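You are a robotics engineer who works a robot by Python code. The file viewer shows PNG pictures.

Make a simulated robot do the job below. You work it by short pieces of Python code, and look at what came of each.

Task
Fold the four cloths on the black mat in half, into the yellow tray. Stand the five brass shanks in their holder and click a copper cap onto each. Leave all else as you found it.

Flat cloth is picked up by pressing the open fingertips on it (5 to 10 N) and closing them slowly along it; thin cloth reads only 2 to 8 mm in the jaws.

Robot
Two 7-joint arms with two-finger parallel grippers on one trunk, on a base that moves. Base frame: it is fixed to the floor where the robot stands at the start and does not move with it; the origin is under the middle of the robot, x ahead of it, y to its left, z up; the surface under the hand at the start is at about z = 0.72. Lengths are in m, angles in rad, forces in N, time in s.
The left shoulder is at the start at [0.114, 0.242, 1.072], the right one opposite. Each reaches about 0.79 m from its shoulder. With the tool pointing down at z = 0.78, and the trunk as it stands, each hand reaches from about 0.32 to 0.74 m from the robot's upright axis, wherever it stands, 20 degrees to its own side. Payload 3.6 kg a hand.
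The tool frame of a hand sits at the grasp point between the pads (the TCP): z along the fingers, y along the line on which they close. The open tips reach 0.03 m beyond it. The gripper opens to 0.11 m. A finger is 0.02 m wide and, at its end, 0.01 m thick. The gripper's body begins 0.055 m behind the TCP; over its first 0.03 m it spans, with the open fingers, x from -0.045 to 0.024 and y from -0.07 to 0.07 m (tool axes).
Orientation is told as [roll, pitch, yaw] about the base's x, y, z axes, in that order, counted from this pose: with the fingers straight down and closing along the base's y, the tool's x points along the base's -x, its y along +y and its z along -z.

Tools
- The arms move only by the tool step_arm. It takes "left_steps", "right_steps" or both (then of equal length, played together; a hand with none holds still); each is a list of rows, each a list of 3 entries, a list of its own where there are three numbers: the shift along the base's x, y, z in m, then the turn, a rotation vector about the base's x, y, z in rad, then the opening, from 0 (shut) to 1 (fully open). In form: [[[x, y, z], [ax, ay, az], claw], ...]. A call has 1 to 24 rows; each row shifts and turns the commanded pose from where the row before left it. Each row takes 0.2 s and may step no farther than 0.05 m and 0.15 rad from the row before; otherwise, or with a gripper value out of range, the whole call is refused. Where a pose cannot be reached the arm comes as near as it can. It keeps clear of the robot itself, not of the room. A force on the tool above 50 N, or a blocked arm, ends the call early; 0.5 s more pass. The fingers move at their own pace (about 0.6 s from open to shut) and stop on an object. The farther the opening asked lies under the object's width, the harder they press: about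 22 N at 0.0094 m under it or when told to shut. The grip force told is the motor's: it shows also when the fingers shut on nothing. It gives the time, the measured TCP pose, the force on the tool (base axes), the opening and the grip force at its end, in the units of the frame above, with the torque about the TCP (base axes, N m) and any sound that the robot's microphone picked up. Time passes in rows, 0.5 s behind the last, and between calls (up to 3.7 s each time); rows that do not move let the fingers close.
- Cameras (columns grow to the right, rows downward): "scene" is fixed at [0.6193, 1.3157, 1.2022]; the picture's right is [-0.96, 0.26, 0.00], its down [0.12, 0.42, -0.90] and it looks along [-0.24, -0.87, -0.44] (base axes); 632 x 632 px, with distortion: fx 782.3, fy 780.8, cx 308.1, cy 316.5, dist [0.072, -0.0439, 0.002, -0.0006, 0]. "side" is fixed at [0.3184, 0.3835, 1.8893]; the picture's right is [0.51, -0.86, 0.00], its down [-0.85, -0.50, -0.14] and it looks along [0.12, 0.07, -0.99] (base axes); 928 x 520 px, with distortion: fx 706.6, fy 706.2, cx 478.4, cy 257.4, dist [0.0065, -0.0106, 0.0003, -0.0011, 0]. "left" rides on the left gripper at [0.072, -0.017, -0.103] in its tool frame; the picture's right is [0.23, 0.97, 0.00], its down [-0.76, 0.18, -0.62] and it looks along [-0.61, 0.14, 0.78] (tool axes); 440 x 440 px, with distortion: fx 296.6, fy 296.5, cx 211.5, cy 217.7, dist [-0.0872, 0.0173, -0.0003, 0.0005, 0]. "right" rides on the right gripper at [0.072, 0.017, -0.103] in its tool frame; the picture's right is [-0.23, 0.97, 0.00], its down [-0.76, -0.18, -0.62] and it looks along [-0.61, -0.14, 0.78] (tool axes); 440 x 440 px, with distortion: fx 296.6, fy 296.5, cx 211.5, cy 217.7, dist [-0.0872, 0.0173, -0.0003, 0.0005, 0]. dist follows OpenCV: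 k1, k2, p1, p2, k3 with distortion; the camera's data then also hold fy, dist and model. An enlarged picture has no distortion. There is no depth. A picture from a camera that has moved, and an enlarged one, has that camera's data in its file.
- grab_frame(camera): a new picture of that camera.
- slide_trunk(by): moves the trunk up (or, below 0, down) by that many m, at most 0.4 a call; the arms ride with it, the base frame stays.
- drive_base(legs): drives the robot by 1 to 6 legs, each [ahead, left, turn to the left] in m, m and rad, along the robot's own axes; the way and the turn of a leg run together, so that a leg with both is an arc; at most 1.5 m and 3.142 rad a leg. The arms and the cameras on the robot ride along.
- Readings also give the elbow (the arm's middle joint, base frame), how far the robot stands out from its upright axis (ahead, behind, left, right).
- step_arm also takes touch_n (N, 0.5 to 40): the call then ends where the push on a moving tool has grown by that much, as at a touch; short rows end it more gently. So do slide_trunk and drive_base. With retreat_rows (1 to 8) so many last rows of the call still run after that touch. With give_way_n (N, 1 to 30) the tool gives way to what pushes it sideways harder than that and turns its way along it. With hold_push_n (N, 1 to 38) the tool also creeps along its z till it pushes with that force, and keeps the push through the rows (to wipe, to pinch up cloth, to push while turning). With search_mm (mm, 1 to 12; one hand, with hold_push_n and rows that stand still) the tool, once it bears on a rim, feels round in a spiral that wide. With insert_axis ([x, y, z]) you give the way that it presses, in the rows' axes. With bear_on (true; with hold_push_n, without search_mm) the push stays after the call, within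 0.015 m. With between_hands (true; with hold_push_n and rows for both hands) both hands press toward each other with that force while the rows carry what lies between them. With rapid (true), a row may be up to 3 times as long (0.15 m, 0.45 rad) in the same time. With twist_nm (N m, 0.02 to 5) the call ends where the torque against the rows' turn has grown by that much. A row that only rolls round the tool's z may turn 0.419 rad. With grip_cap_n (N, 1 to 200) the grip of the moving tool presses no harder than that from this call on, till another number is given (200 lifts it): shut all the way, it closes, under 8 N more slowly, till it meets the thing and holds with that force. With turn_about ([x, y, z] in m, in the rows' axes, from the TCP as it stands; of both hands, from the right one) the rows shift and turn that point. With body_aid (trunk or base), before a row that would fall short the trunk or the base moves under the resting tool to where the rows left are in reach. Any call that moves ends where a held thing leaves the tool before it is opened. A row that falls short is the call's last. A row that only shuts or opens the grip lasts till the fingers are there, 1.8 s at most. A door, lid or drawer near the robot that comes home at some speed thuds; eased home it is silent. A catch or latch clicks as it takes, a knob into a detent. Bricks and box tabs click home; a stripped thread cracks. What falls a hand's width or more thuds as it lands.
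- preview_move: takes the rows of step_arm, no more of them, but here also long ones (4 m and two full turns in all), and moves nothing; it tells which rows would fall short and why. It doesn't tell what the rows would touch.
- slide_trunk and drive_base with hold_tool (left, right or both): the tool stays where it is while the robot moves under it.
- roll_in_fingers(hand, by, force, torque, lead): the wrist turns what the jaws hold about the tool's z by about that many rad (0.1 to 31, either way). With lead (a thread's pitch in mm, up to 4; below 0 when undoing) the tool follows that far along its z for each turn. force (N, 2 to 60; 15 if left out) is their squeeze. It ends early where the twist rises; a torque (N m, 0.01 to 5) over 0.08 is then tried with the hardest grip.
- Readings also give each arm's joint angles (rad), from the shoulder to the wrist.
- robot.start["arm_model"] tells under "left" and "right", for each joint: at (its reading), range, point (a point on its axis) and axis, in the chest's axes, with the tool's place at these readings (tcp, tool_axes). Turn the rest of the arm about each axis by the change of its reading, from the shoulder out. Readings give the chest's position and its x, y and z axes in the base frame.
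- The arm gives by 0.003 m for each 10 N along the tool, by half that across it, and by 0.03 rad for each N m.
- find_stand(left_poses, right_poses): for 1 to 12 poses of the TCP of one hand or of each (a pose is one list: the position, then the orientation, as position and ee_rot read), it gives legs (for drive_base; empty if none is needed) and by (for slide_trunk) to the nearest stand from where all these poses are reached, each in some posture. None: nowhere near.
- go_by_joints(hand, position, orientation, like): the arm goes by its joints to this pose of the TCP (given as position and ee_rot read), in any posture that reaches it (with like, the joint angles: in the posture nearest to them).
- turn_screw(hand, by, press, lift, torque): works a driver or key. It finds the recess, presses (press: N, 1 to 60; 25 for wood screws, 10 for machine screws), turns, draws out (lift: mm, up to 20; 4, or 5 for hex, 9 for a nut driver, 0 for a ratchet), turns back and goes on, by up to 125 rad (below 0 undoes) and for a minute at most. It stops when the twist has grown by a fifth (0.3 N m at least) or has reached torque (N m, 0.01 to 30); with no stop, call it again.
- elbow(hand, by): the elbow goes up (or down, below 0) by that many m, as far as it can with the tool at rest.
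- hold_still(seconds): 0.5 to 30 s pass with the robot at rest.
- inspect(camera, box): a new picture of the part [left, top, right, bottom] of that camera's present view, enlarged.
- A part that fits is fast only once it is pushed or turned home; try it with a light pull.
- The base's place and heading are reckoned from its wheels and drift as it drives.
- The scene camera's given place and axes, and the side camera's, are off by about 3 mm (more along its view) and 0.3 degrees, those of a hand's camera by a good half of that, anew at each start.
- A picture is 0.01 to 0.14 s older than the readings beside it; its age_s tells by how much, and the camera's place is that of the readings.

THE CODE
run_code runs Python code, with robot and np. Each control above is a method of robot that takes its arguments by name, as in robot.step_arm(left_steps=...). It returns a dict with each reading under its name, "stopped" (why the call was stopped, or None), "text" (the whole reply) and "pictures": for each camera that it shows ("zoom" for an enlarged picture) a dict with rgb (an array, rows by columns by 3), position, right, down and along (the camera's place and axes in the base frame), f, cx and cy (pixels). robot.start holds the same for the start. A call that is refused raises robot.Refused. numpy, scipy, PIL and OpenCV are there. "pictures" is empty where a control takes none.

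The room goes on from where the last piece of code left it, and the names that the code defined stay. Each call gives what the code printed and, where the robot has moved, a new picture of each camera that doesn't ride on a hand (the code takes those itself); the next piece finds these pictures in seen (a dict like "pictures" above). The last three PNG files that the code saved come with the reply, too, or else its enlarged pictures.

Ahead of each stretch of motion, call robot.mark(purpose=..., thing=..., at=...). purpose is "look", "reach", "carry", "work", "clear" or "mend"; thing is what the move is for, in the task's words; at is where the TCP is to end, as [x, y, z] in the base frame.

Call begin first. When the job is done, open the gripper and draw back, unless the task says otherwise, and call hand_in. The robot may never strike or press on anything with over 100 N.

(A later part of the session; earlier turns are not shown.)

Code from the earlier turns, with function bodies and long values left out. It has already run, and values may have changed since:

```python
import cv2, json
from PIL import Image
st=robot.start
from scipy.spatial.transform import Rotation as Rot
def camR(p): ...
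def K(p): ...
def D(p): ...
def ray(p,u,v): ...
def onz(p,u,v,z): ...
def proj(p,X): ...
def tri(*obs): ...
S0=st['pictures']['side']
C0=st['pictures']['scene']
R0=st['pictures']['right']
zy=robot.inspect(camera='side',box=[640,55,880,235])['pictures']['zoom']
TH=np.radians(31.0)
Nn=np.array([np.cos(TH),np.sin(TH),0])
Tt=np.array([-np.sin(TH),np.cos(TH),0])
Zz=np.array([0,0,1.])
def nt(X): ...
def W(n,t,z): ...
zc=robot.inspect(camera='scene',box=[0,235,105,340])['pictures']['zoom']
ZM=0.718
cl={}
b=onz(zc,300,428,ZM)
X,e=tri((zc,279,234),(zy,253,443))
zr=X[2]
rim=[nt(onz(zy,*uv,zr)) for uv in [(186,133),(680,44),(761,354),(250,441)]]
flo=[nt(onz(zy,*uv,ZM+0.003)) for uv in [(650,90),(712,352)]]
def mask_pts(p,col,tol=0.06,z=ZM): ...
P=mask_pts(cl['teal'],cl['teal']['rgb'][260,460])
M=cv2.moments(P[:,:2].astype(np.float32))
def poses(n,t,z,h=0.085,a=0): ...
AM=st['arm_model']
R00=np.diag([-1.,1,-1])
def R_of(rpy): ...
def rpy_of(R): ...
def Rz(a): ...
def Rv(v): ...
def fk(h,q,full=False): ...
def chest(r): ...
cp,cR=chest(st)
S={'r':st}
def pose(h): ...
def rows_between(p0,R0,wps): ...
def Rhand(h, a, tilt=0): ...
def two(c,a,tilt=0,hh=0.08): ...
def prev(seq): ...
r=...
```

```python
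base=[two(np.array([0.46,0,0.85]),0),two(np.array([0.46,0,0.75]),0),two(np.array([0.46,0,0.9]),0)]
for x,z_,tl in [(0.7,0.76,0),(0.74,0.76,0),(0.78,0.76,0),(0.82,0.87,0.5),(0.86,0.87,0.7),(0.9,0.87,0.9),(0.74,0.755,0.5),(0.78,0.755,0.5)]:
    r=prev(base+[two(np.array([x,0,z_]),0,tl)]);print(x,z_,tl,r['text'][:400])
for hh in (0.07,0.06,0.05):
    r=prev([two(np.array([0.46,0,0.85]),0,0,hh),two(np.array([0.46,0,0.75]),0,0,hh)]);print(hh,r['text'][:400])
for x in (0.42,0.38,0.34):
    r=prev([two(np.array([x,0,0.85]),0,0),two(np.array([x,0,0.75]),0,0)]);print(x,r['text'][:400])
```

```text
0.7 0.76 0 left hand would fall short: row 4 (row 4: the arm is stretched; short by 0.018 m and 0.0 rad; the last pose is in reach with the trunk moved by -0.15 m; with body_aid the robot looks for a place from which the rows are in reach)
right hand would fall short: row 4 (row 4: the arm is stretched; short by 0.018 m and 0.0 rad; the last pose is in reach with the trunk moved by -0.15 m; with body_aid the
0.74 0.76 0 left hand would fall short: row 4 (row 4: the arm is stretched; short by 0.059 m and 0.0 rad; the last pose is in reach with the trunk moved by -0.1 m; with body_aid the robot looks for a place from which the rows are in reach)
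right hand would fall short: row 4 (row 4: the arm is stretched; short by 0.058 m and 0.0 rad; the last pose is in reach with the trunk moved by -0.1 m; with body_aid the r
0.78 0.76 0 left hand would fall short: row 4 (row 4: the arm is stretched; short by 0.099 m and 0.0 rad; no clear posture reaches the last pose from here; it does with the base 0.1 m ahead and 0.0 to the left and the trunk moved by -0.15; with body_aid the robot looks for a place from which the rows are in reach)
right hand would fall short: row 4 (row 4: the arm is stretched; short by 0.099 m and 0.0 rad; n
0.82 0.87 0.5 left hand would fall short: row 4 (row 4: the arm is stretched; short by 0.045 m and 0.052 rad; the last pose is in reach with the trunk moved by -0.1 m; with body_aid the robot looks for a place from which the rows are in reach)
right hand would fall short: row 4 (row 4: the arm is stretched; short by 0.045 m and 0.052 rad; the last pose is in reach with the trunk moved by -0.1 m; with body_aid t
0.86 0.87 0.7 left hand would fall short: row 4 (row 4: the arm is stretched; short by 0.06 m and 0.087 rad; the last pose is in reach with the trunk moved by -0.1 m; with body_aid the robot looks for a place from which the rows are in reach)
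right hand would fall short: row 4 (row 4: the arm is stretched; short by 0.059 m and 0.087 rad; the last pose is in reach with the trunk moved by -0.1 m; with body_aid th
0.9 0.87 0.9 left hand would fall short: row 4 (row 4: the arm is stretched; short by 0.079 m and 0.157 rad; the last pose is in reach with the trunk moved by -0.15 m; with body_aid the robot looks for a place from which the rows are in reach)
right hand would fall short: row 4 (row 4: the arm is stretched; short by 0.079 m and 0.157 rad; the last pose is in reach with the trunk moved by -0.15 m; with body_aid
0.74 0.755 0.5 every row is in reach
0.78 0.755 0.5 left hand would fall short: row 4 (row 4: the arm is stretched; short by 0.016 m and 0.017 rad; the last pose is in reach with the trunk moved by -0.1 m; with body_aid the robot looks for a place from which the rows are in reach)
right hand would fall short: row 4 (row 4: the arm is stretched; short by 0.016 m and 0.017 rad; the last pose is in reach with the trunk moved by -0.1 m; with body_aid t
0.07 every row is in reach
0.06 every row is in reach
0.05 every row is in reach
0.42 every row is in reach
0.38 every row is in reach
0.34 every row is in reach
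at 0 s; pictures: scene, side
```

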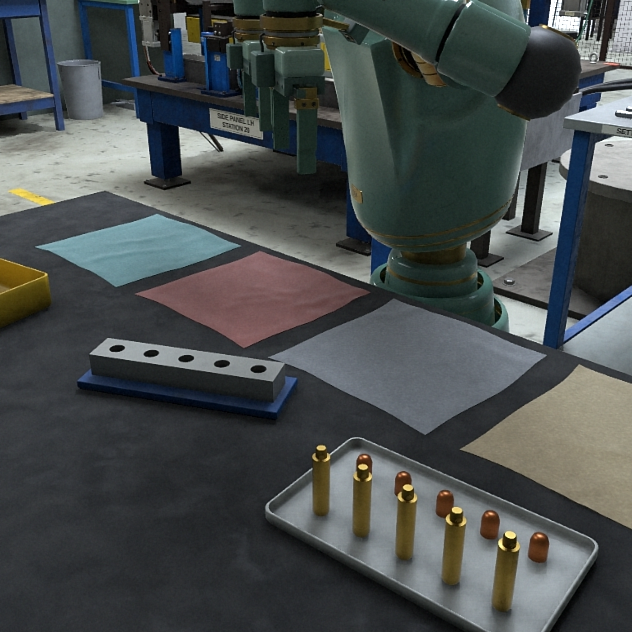

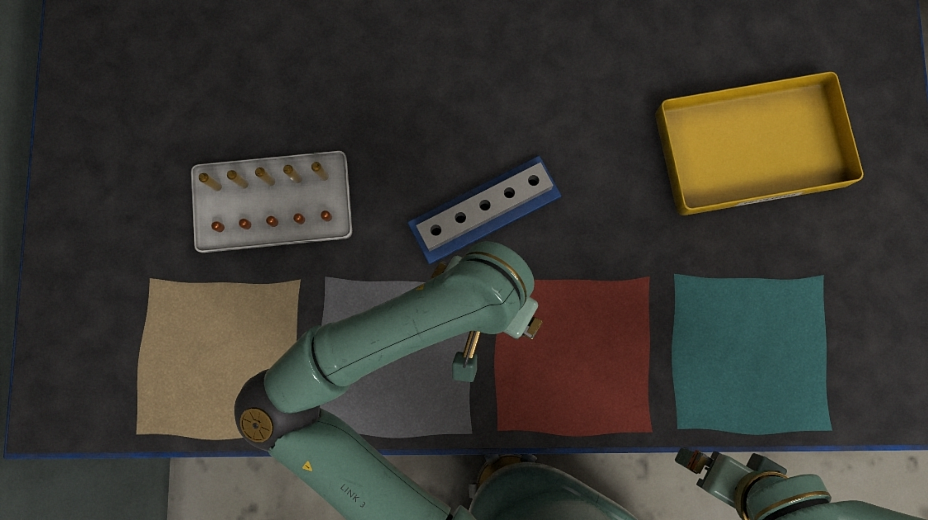

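```python
G={'left':1.0,'right':1.0}
def upd(r):
    S['r']=r; return r
def brief(r,hs=('left','right')):
    print('t',r['time'],'stopped:',r['stopped'],'base',r['robot x, y, heading'],'nt',nt([*r['robot x, y, heading'][:2],0])[:2])
    for h in hs: print(' ',h,'nt',nt(r[h+'_position']),'rot',r[h+'_ee_rot'],'F',r[h+'_wrist_force'],'w',r[h+'_width'],'gf',r[h+'_grasp_force'],'elbow',nt(r[h+'_elbow']))
    known=('time','left_','right_','trunk travel','robot x','stands out','chest ')
    for l in r['text'].split('\n'):
        if not l.startswith(known): print('  >',l)
def plan(wps,blend=0.04,vmax=0.04,wmax=0.13,ramp=2.0,start=None):
    hs=list(wps[0].keys()); P0={h:(start[h] if start else pose(h)) for h in hs}
    V=[np.concatenate([np.r_[P0[h][0],0,0,0,G[h]] for h in hs])]
    for w in wps:
        V.append(np.concatenate([np.r_[w[h][0],Rot.from_matrix(w[h][1]@P0[h][1].T).as_rotvec(),(w[h][2] if len(w[h])>2 else V[-1][7*i+6])] for i,h in enumerate(hs)]))
    V=np.array(V)
    def ln(a,b): return max(np.linalg.norm((a-b)[7*i:7*i+3]) for i in range(len(hs)))+1e-9
    pts=[V[0]];bl=np.broadcast_to(blend,(max(len(V)-2,1),))
    for i in range(1,len(V)-1):
        a=V[i]+(V[i-1]-V[i])*min(0.5,bl[i-1]/ln(V[i],V[i-1]));b=V[i]+(V[i+1]-V[i])*min(0.5,bl[i-1]/ln(V[i],V[i+1]))
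        for s in np.linspace(0,1,30)[1:]: pts.append(pts[-1]+(a-pts[-1])*(1/(30-round(s*29))))
        for s in np.linspace(0,1,20)[1:]: pts.append((1-s)**2*a+2*s*(1-s)*V[i]+s*s*b)
    l=pts[-1]
    for s in np.linspace(0,1,30)[1:]: pts.append(l+(V[-1]-l)*s)
    pts=np.array(pts);d=np.diff(pts,axis=0)
    c=np.max([np.maximum(np.linalg.norm(d[:,7*i:7*i+3],axis=1)/vmax,np.linalg.norm(d[:,7*i+3:7*i+6],axis=1)/wmax) for i in range(len(hs))],axis=0)+1e-7
    c=np.r_[0,np.cumsum(c)];N=1
    while True:
        k=np.arange(N)+0.5; v=np.minimum(1,np.minimum(k,N-k)/ramp) if ramp>0 else np.ones(N)
        if v.sum()>=c[-1]: break
        N+=1
    ss=np.cumsum(v)/v.sum()*c[-1];Q=np.array([np.interp(ss,c,pts[:,j]) for j in range(pts.shape[1])]).T
    return {h+'_steps':rows_between(*P0[h],[(q[7*i:7*i+3],Rv(q[7*i+3:7*i+6])@P0[h][1],float(np.clip(q[7*i+6],0,1))) for q in Q]) for i,h in enumerate(hs)}
def run(kw,check=True,**opt):
    n=len(next(iter(kw.values())))
    if check:
        t=robot.preview_move(**{k:v[:24] for k,v in kw.items()})['text']
        if 'every row is in reach' not in t: raise RuntimeError(t)
    for i in range(0,n,24):
        r=upd(robot.step_arm(**{k:v[i:i+24] for k,v in kw.items()},**opt))
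        for k,v in kw.items(): G[k[:-6]]=v[min(i+24,n)-1][2]
        if r['stopped']: break
    return r
def leg_to(n,t,hd):
    x,y,h=S['r']['robot x, y, heading'];d=W(n,t,0)[:2]-[x,y];th=hd-h
    v=Rz(-(h+th/2))[:2,:2]@d/np.sinc(th/2/np.pi);return [float(v[0]),float(v[1]),float(th)]
def wg(d,g): return {h:(v[0],v[1],g) for h,v in d.items()}
CN=0.4785
robot.mark(purpose='reach',thing='red cloth',at=list(W(CN,0.09,0.75)))
r=upd(robot.drive_base(legs=[leg_to(0.10,0.01,TH)]));brief(r)
kw=plan([wg(two(W(CN,0.009,0.90),TH,0,0.075),0.45),wg(two(W(CN,0.009,0.83),TH,0,0.075),0.38)])
print(len(kw['left_steps']))
r=run(kw);brief(r);print(r['left_joint angles'],r['right_joint angles'],r['chest position'],list(r['pictures']))
def hands(name='hands.png',hs=('left','right'),sc=1.5):
    ps={h:robot.grab_frame(camera=h)['pictures'][h] for h in hs}
    Image.fromarray(cv2.resize(np.hstack([p['rgb'] for p in ps.values()]),None,fx=sc,fy=sc,interpolation=cv2.INTER_CUBIC)).save(name);return ps
hp=hands()
```

```text
t 2.2 stopped: None base [0.0855, 0.0637, 0.548] nt [0.1061 0.0106]
  left nt [0.4866 0.4243 0.9917] rot [-0.005, 0.003, 0.546] F [0.2, 0.3, -0.6] w 0.1099 gf 0.0 elbow [0.2582 0.5636 1.0711]
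  right nt [0.4543 0.0429 0.9546] rot [0.002, 0.003, 0.543] F [-0.3, -0.3, -0.3] w 0.1099 gf 0.0 elbow [ 0.5069 -0.2379  1.1969]
16
t 6.5 stopped: None base [0.0854, 0.0636, 0.548] nt [0.106  0.0105]
  left nt [0.4784 0.0835 0.8309] rot [0.0, 0.002, -1.032] F [0.0, -0.1, -0.4] w 0.0429 gf 0.0 elbow [0.4798 0.3618 0.942 ]
  right nt [ 0.4777 -0.0667  0.8312] rot [0.003, 0.0, 2.11] F [-0.3, 0.0, 0.1] w 0.0429 gf 0.0 elbow [ 0.5005 -0.3555  1.0091]
  > left joints allow a turn about the tool's z of: [4.189, -2.269]
  > right joints allow a turn about the tool's z of: [2.269, -4.189]
[1.354, 0.435, -1.286, 2.232, 2.175, -2.412, 1.021] [1.613, 0.511, -1.536, 2.26, 2.037, -2.004, 0.843] [0.1647, 0.1118, 1.0764] []
at 6 s; pictures: scene, side, hands.png
```

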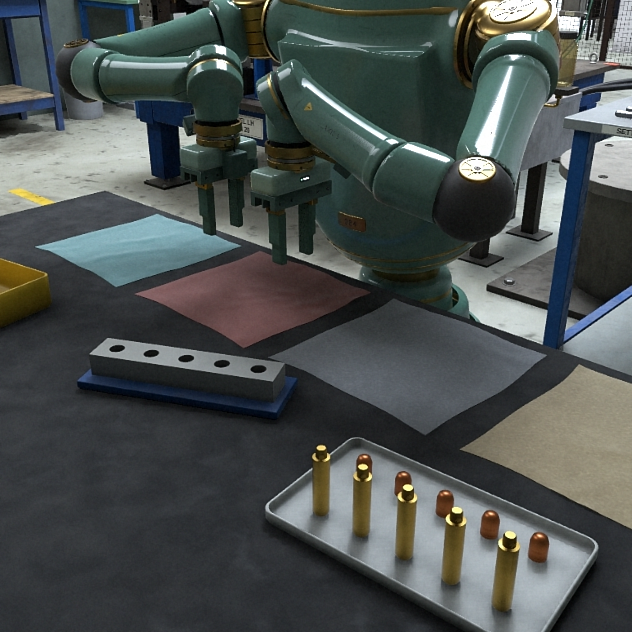

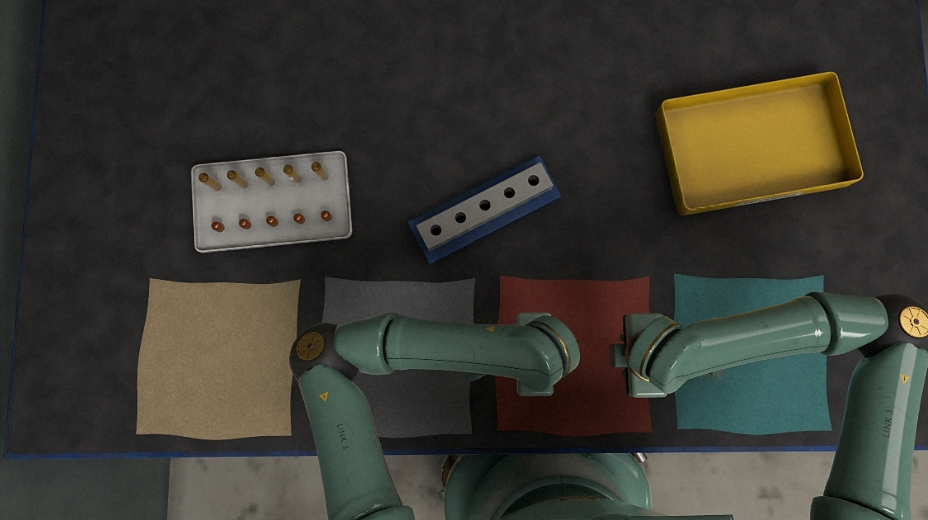

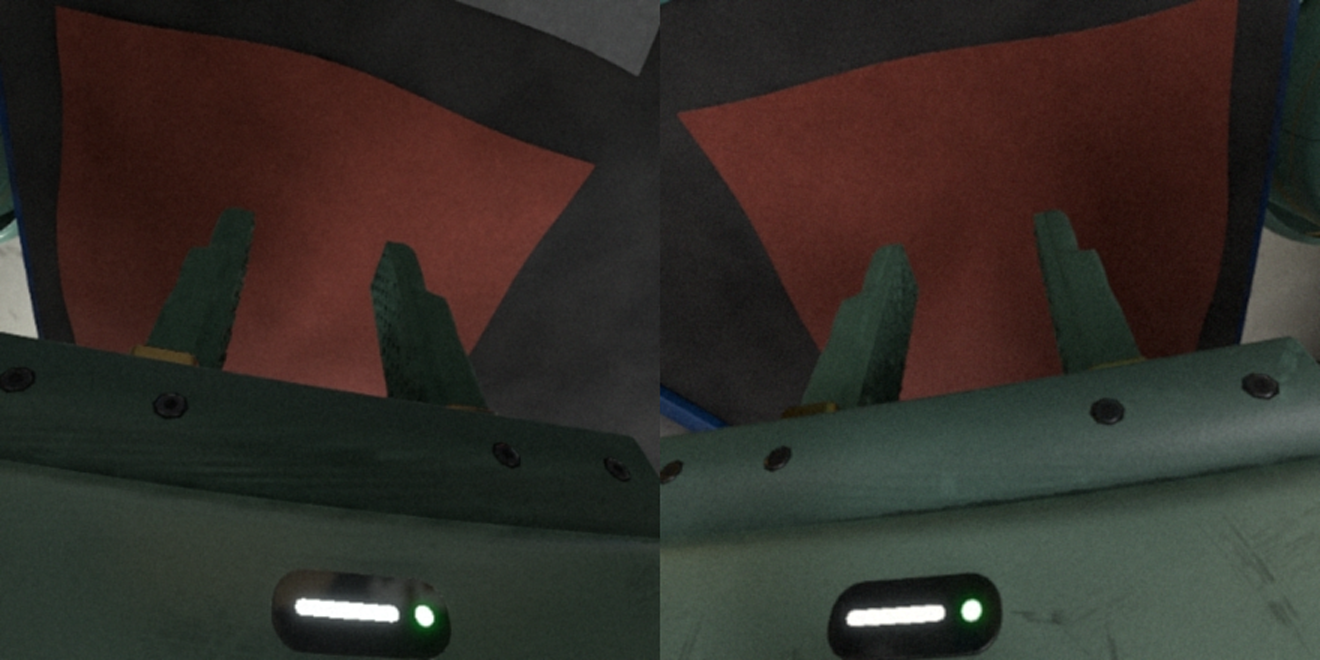

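```python
def u15(u,v): return ((u+0.5)/1.5-0.5,(v+0.5)/1.5-0.5)
for h,uvs in dict(left=[(57,7),(595,165),(638,75),(58,230),(470,355)],right=[(19,114),(578,-3),(160,340),(560,270)]).items():
    print(h,[nt(onz(hp[h],*u15(*uv),ZM))[:2] for uv in uvs])
sp=robot.grab_frame(camera='side')['pictures']['side']
print([nt(onz(sp,*uv,ZM))[:2] for uv in [(497,430.5),(500.5,275.5),(475,278.5),(650,277),(652,432)]])
cpic=robot.grab_frame(camera='scene')['pictures']['scene']
z=robot.inspect(camera='scene',box=[170,130,350,310])['pictures']['zoom'];im=z['rgb'].copy()
for h in ('left','right'):
    p,R=pose(h);w=S['r'][h+'_width']
    for sy in (-1,1):
        for sx in(-1,1):
            u,v=proj(z,p+R@[0.01*sx,sy*w/2,0.03])[0];cv2.circle(im,(int(u),int(v)),2,(255,255,0),-1)
Image.fromarray(im).save('a.png')
```

```text
left [array([0.3574, 0.1291]), array([0.6125, 0.1202]), array([0.6086, 0.1618]), array([0.3474, 0.0223]), array([ 0.6044, -0.012 ])]
right [array([ 0.607 , -0.1276]), array([ 0.3565, -0.1143]), array([0.6012, 0.0161]), array([0.3536, 0.0209])]
[array([0.3581, 0.1357]), array([0.6105, 0.1265]), array([0.6058, 0.1691]), array([ 0.6055, -0.123 ]), array([ 0.3533, -0.1149])]
at 6 s; pictures: a.png
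```

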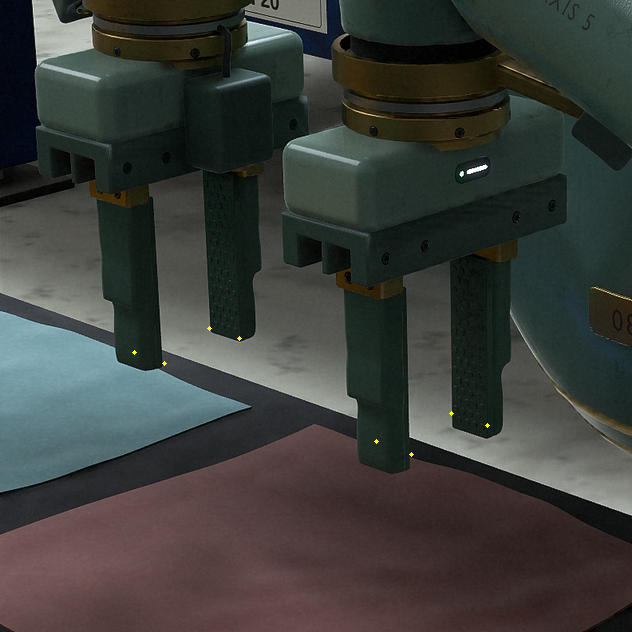

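```python
def still(n,gs=None,hs=('left','right')):
    return {h+'_steps':[[[0,0,0],[0,0,0],float(G[h] if gs is None else gs[i])] for i in range(n)] for h in hs}
robot.mark(purpose='reach',thing='red cloth',at=list(W(0.483,0.079,0.748)))
kw=plan([{'left':(W(0.483,0.079,0.759),Rhand('left',TH),0.37),'right':(W(0.480,-0.071,0.757),Rhand('right',TH),0.37)}],vmax=0.03)
r=run(kw);brief(r)
r=run(still(6),check=False,hold_push_n=7);brief(r)
hp=hands()
```

```text
t 7.9 stopped: None base [0.0854, 0.0636, 0.548] nt [0.106  0.0105]
  left nt [0.4829 0.0792 0.7584] rot [-0.003, 0.0, -1.03] F [-0.1, 0.3, -0.4] w 0.04 gf 0.1 elbow [0.4363 0.355  0.8742]
  right nt [ 0.4808 -0.0707  0.7568] rot [0.005, 0.002, 2.114] F [-0.1, -0.2, 0.1] w 0.04 gf 0.1 elbow [ 0.4768 -0.36    0.948 ]
  > left joints allow a turn about the tool's z of: [4.014, -2.269]
  > right joints allow a turn about the tool's z of: [2.269, -3.84]
t 9.3 stopped: None base [0.0854, 0.0635, 0.547] nt [0.1059 0.0104]
  left nt [0.4821 0.0792 0.7529] rot [-0.002, -0.004, -1.03] F [1.3, 0.2, 6.1] w 0.04 gf 0.1 elbow [0.4317 0.3554 0.8701]
  right nt [ 0.4803 -0.0704  0.7478] rot [0.003, 0.0, 2.115] F [-0.3, -2.1, 10.3] w 0.04 gf 0.0 elbow [ 0.4736 -0.3592  0.9421]
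  > left joints allow a turn about the tool's z of: [4.014, -2.269]
  > right joints allow a turn about the tool's z of: [2.269, -4.014]
at 9 s; pictures: scene, side, hands.png
```

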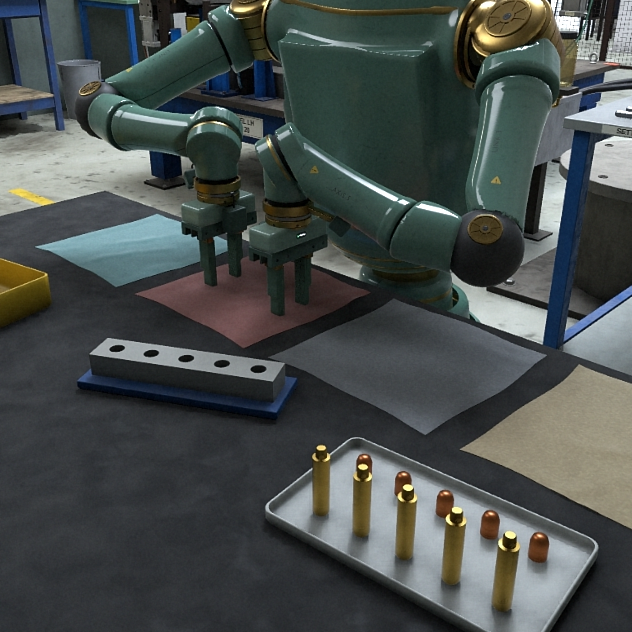

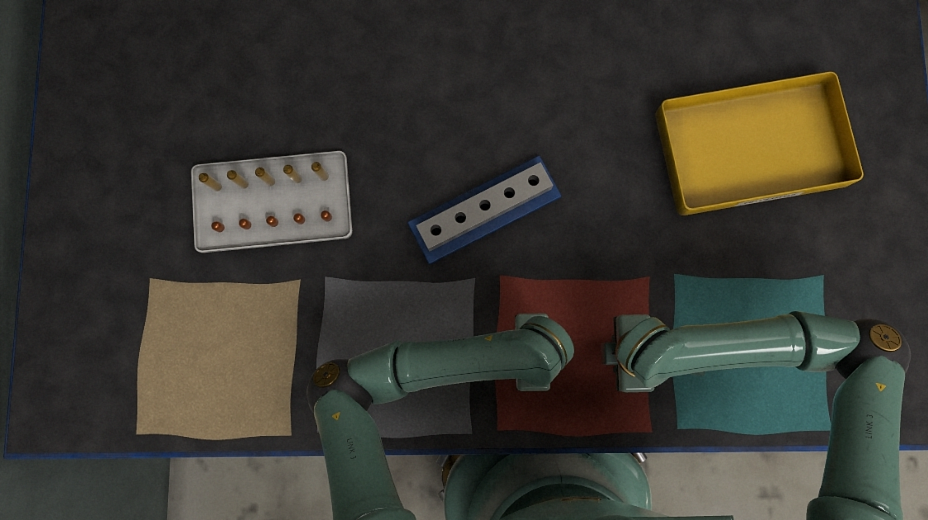

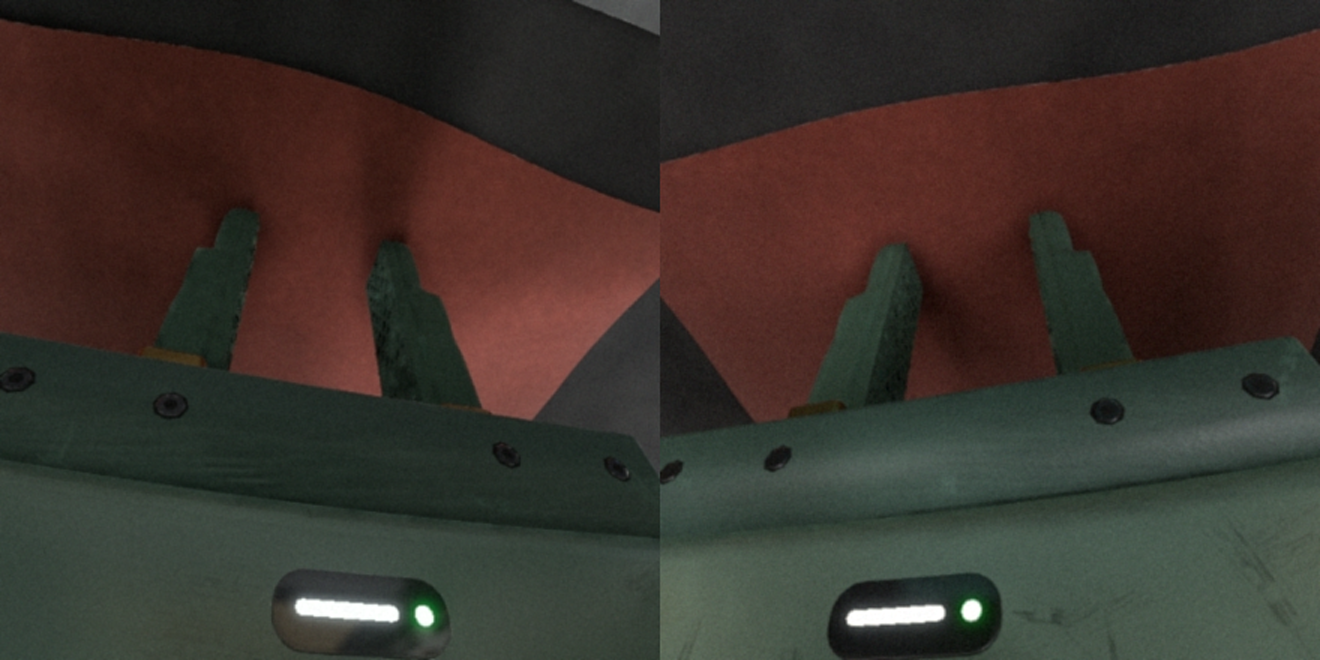

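```python
robot.mark(purpose='work',thing='red cloth',at=list(pose('left')[0]))
gs=[0.37,0.37,0.325,0.28,0.235,0.19,0.145,0.10,0.05,0,0,0]
r=run(still(len(gs),gs),check=False,hold_push_n=7);brief(r)
hp=hands()
z=robot.inspect(camera='scene',box=[120,190,390,370])['pictures']['zoom'];Image.fromarray(z['rgb']).save('a.png')
```

```text
t 36.5 stopped: None base [0.0854, 0.0636, 0.547] nt [0.106  0.0105]
  left nt [0.4819 0.0788 0.7529] rot [0.002, -0.003, -1.025] F [1.2, -0.6, 7.8] w 0.007 gf 2.6 elbow [0.4344 0.3562 0.873 ]
  right nt [ 0.4802 -0.0704  0.7479] rot [0.0, -0.002, 2.114] F [-0.5, -1.2, 6.5] w 0.0022 gf 22.0 elbow [ 0.4745 -0.3597  0.9421]
  > left joints allow a turn about the tool's z of: [4.014, -2.269]
  > right joints allow a turn about the tool's z of: [2.269, -4.014]
at 37 s; pictures: scene, side, hands.png, a.png
```

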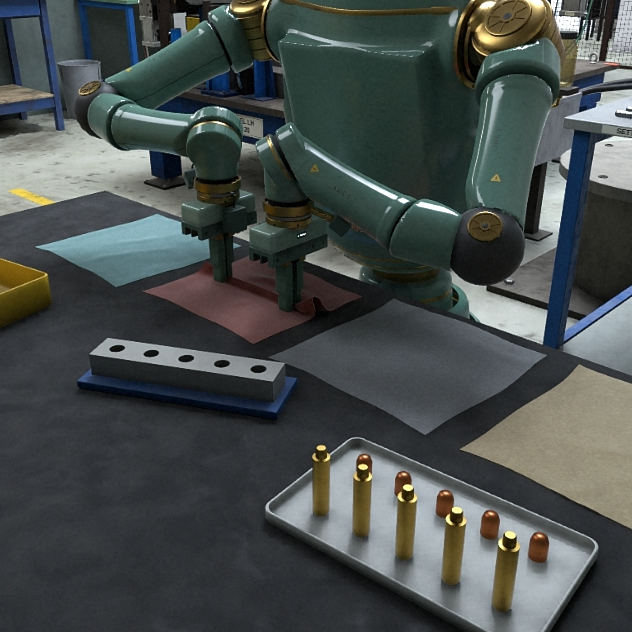

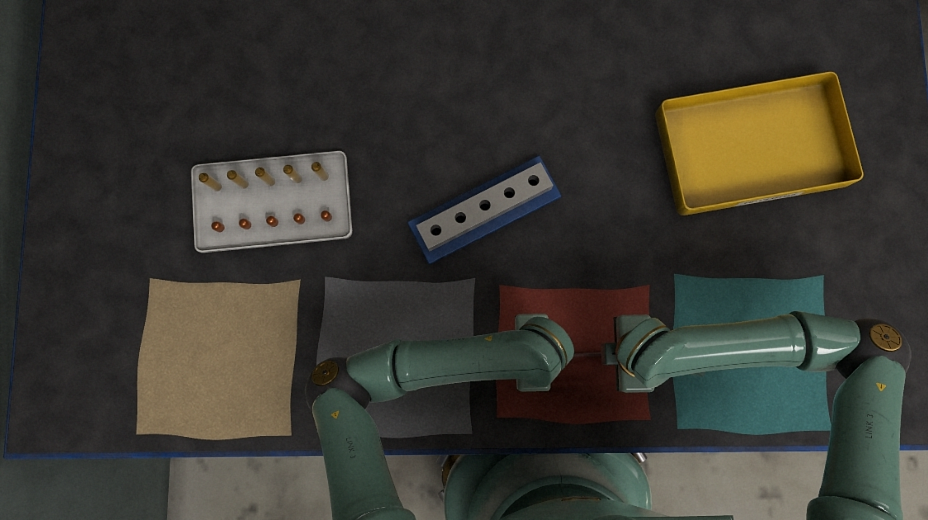

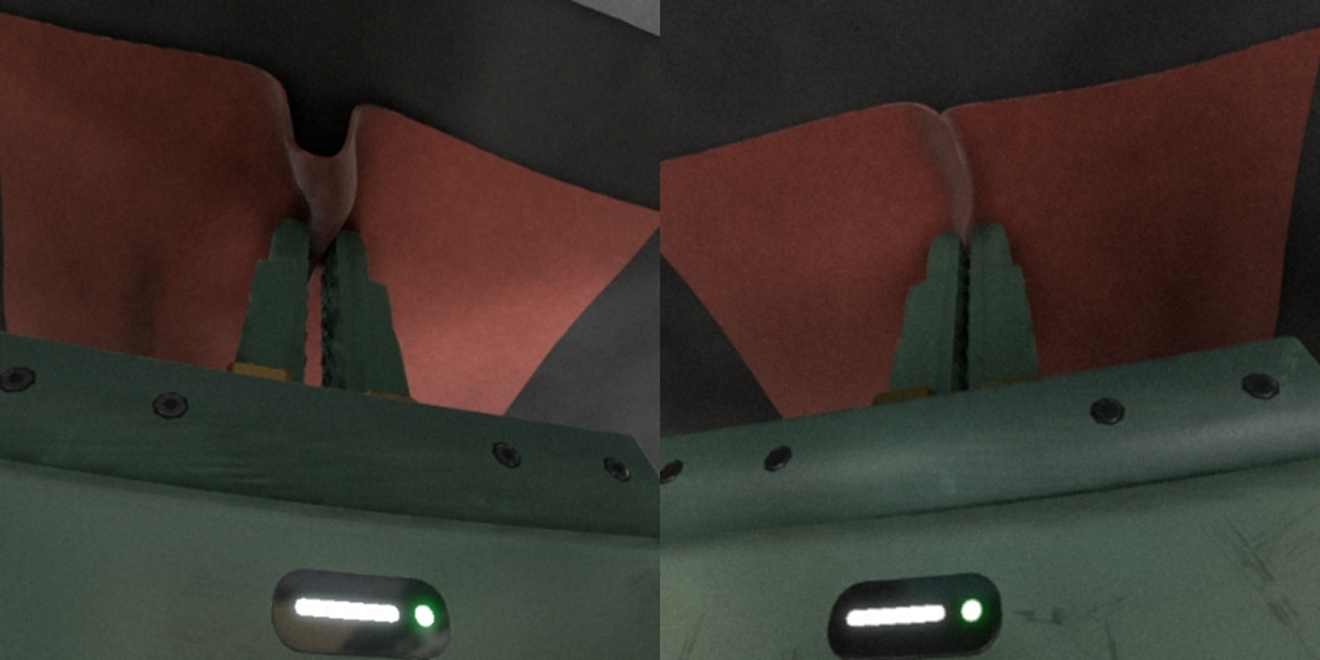

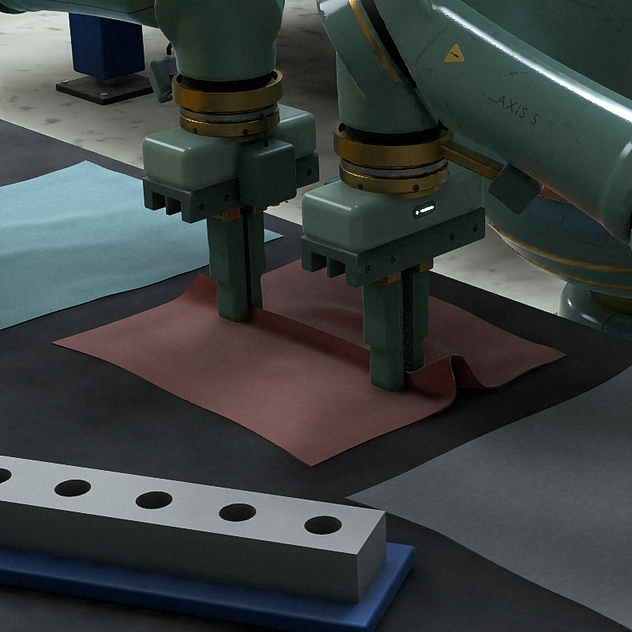

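```python
print(S['r']['text'])
r=robot.grab_frame(camera='left');print(r['text'])
z=robot.inspect(camera='left',box=[150,70,280,200])['pictures']['zoom'];z2=robot.inspect(camera='right',box=[140,70,270,200])['pictures']['zoom']
Image.fromarray(np.hstack([z['rgb'],z2['rgb']])).save('a.png')
```

```text
time: 36.5
left_position: [0.3725, 0.3158, 0.7529]
left_ee_rot: [0.002, -0.003, -1.025]
left_wrist_force: [1.2, -0.6, 7.8]
left_mean force: [0.01, 0.05, 6.96]
left_wrist_torque: [0.01, 0.02, -0.01]
left_width: 0.007
left_grasp_force: 2.6
left_joint angles: [1.073, 0.419, -1.253, 2.128, 1.843, -2.384, 0.819]
left_elbow: [0.1889, 0.5291, 0.873]
right_position: [0.4479, 0.187, 0.7479]
right_ee_rot: [0.0, -0.002, 2.114]
right_wrist_force: [-0.5, -1.2, 6.5]
right_mean force: [-0.41, -0.77, 6.91]
right_wrist_torque: [-0.01, -0.04, 0.0]
right_width: 0.0022
right_grasp_force: 22.0
right_joint angles: [1.363, 0.527, -1.569, 2.166, 1.738, -1.955, 0.705]
right_elbow: [0.592, -0.0639, 0.9421]
left joints allow a turn about the tool's z of: [4.014, -2.269]
right joints allow a turn about the tool's z of: [2.269, -4.014]
trunk travel left (down, up): [-0.19, 0.573]
robot x, y, heading: [0.0854, 0.0636, 0.547]
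stands out: [0.45, 0.32, 0.41, 0.43]
chest position: [0.1642, 0.1116, 1.0766]
chest axes: [[0.8221, 0.5048, -0.2633], [-0.5232, 0.8522, 0.0001], [0.2244, 0.1376, 0.9647]]
taken
at 37 s; pictures: a.png
```

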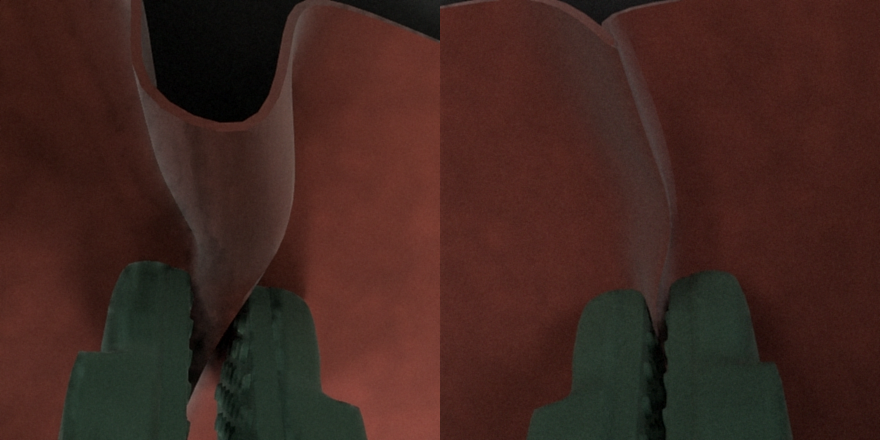

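```python
r=run(still(1,[0]),check=False);brief(r)
z=robot.inspect(camera='left',box=[150,70,280,200])['pictures']['zoom'];z2=robot.inspect(camera='right',box=[140,70,270,200])['pictures']['zoom']
Image.fromarray(np.hstack([z['rgb'],z2['rgb']])).save('a.png')
```

```text
t 36.8 stopped: None base [0.0854, 0.0636, 0.547] nt [0.106  0.0105]
  left nt [0.482  0.0789 0.7529] rot [0.002, -0.005, -1.025] F [1.5, -0.8, 7.1] w 0.007 gf 2.9 elbow [0.4348 0.3571 0.873 ]
  right nt [ 0.4802 -0.0704  0.7479] rot [0.0, -0.002, 2.114] F [-0.5, -1.0, 6.9] w 0.0022 gf 22.2 elbow [ 0.4745 -0.3597  0.9421]
  > left joints allow a turn about the tool's z of: [4.014, -2.269]
  > right joints allow a turn about the tool's z of: [2.269, -4.014]
at 37 s; pictures: scene, side, a.png
```

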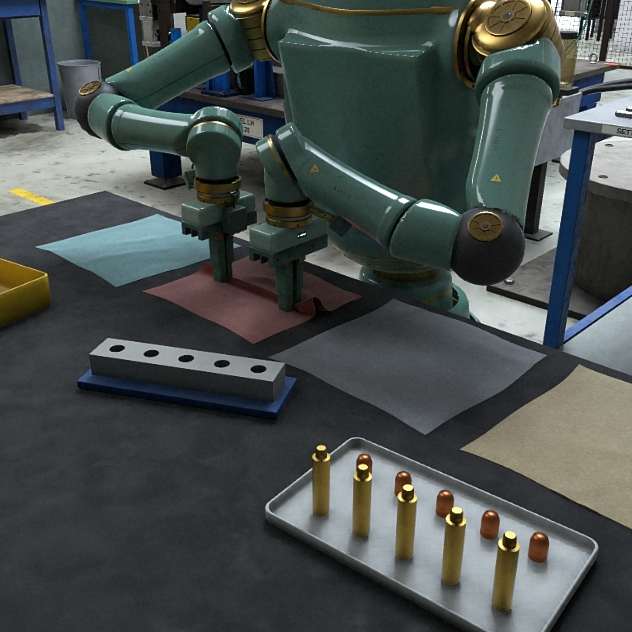

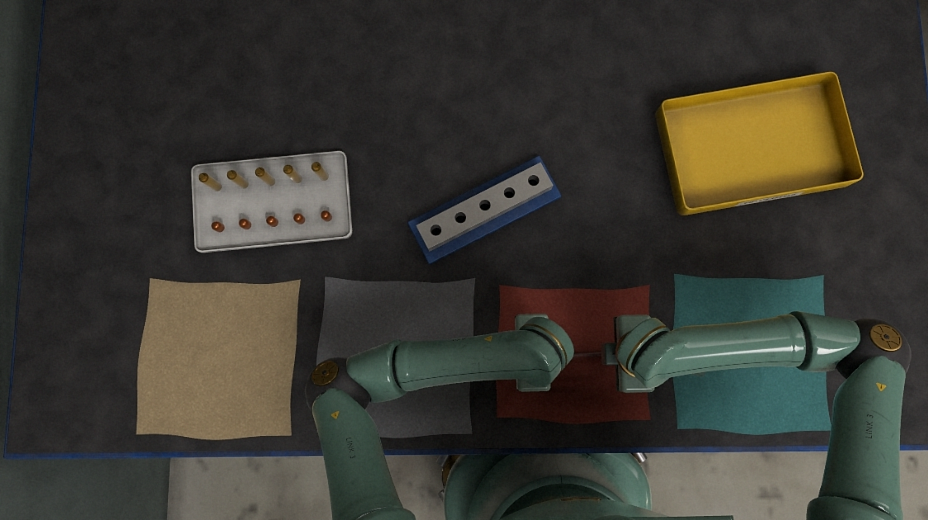

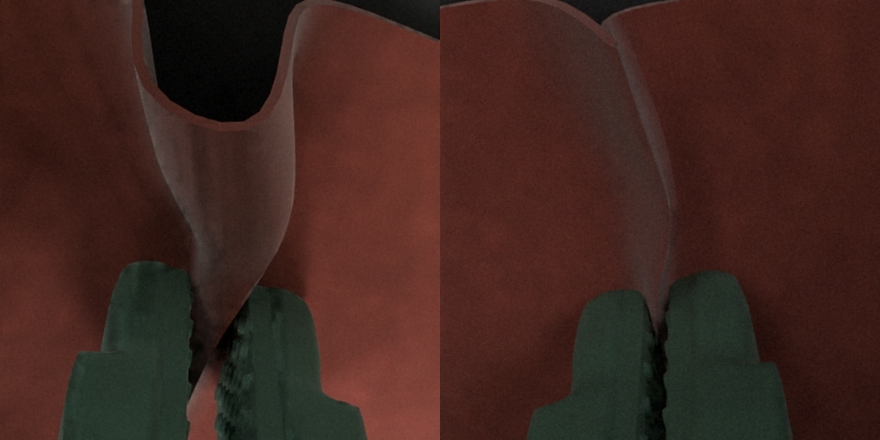

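```python
robot.mark(purpose='work',thing='red cloth',at=list(W(0.482,0.079,0.91)))
DZ={'left':0.005,'right':0.0}
def both(d,ro=None): return {h:(pose(h)[0]+d,pose(h)[1],0) for h in ('left','right')}
kw=plan([both(np.array([0,0,0.035]))],vmax=0.012)
r=run(kw);brief(r)
hp=hands()
z=robot.inspect(camera='scene',box=[120,190,390,370])['pictures']['zoom'];Image.fromarray(z['rgb']).save('a.png')
```

```text
t 38.3 stopped: None base [0.0854, 0.0636, 0.547] nt [0.106  0.0105]
  left nt [0.4817 0.0791 0.7847] rot [0.0, -0.002, -1.025] F [0.0, 0.1, -0.4] w 0.0022 gf 21.2 elbow [0.4572 0.3588 0.903 ]
  right nt [ 0.48   -0.0711  0.7801] rot [0.0, -0.002, 2.112] F [-0.4, -0.4, 0.0] w 0.0022 gf 22.3 elbow [ 0.4843 -0.361   0.9671]
  > left joints allow a turn about the tool's z of: [4.189, -2.269]
  > right joints allow a turn about the tool's z of: [2.269, -4.014]
at 38 s; pictures: scene, side, hands.png, a.png
```

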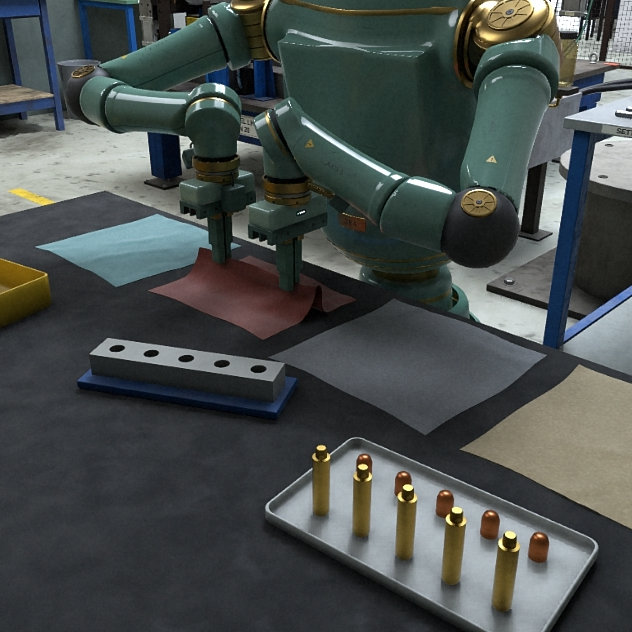

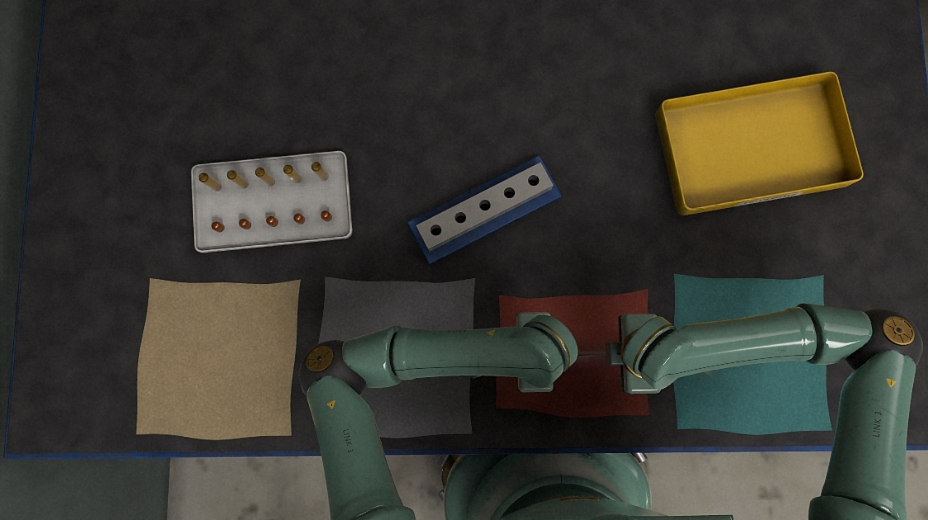

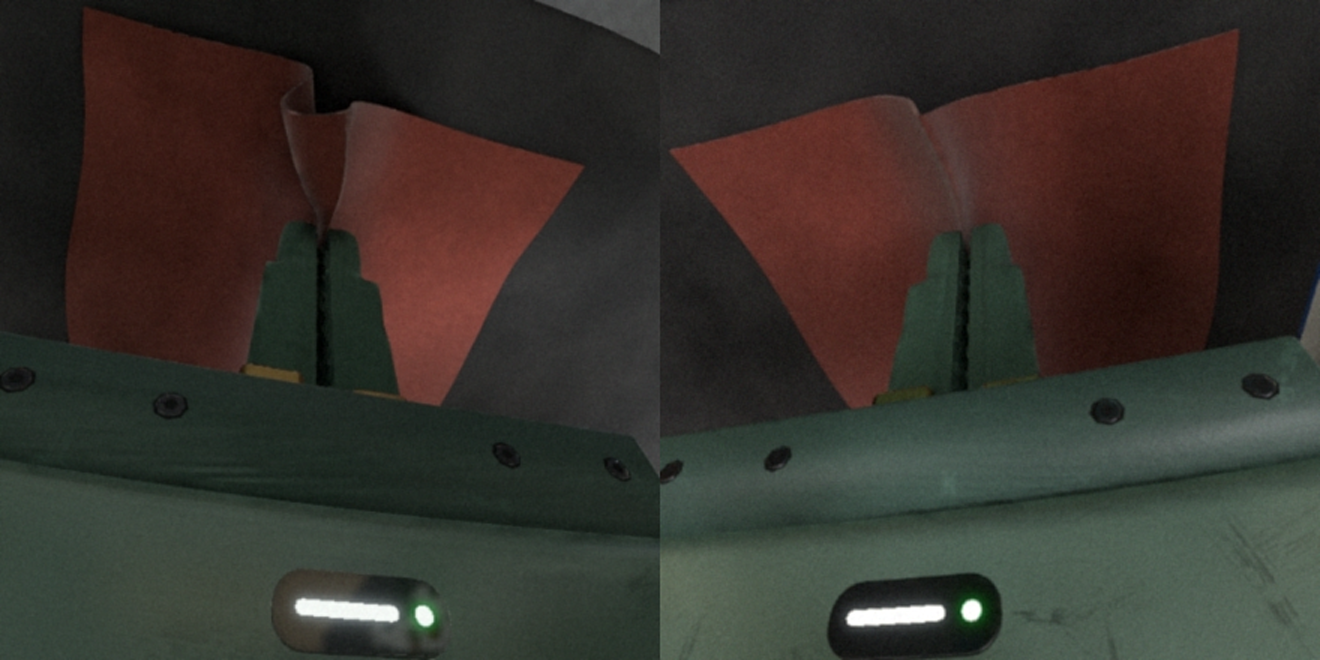

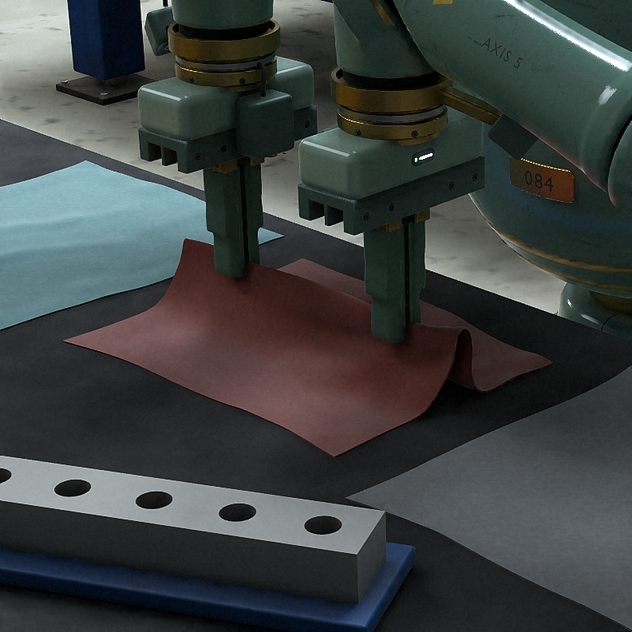

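```python
kw=plan([both(np.array([0,0,0.11])),both(np.array([0,0,0.145])+0.05*Nn)],vmax=0.03,blend=0.03)
r=run(kw);brief(r)
hp=hands()
z=robot.inspect(camera='scene',box=[110,120,360,370])['pictures']['zoom'];Image.fromarray(z['rgb']).save('a.png')
```

```text
t 40.4 stopped: None base [0.0854, 0.0635, 0.547] nt [0.1059 0.0104]
  left nt [0.5328 0.0792 0.9296] rot [-0.003, -0.002, -1.03] F [-0.3, -0.1, -0.4] w 0.0022 gf 21.6 elbow [0.5093 0.3566 1.0388]
  right nt [ 0.5309 -0.0709  0.9255] rot [-0.002, 0.0, 2.117] F [-0.4, -0.4, -0.2] w 0.0022 gf 22.7 elbow [ 0.5068 -0.3569  1.078 ]
  > left joints allow a turn about the tool's z of: [4.189, -3.316]
  > right joints allow a turn about the tool's z of: [3.316, -4.189]
at 41 s; pictures: scene, side, hands.png, a.png
```

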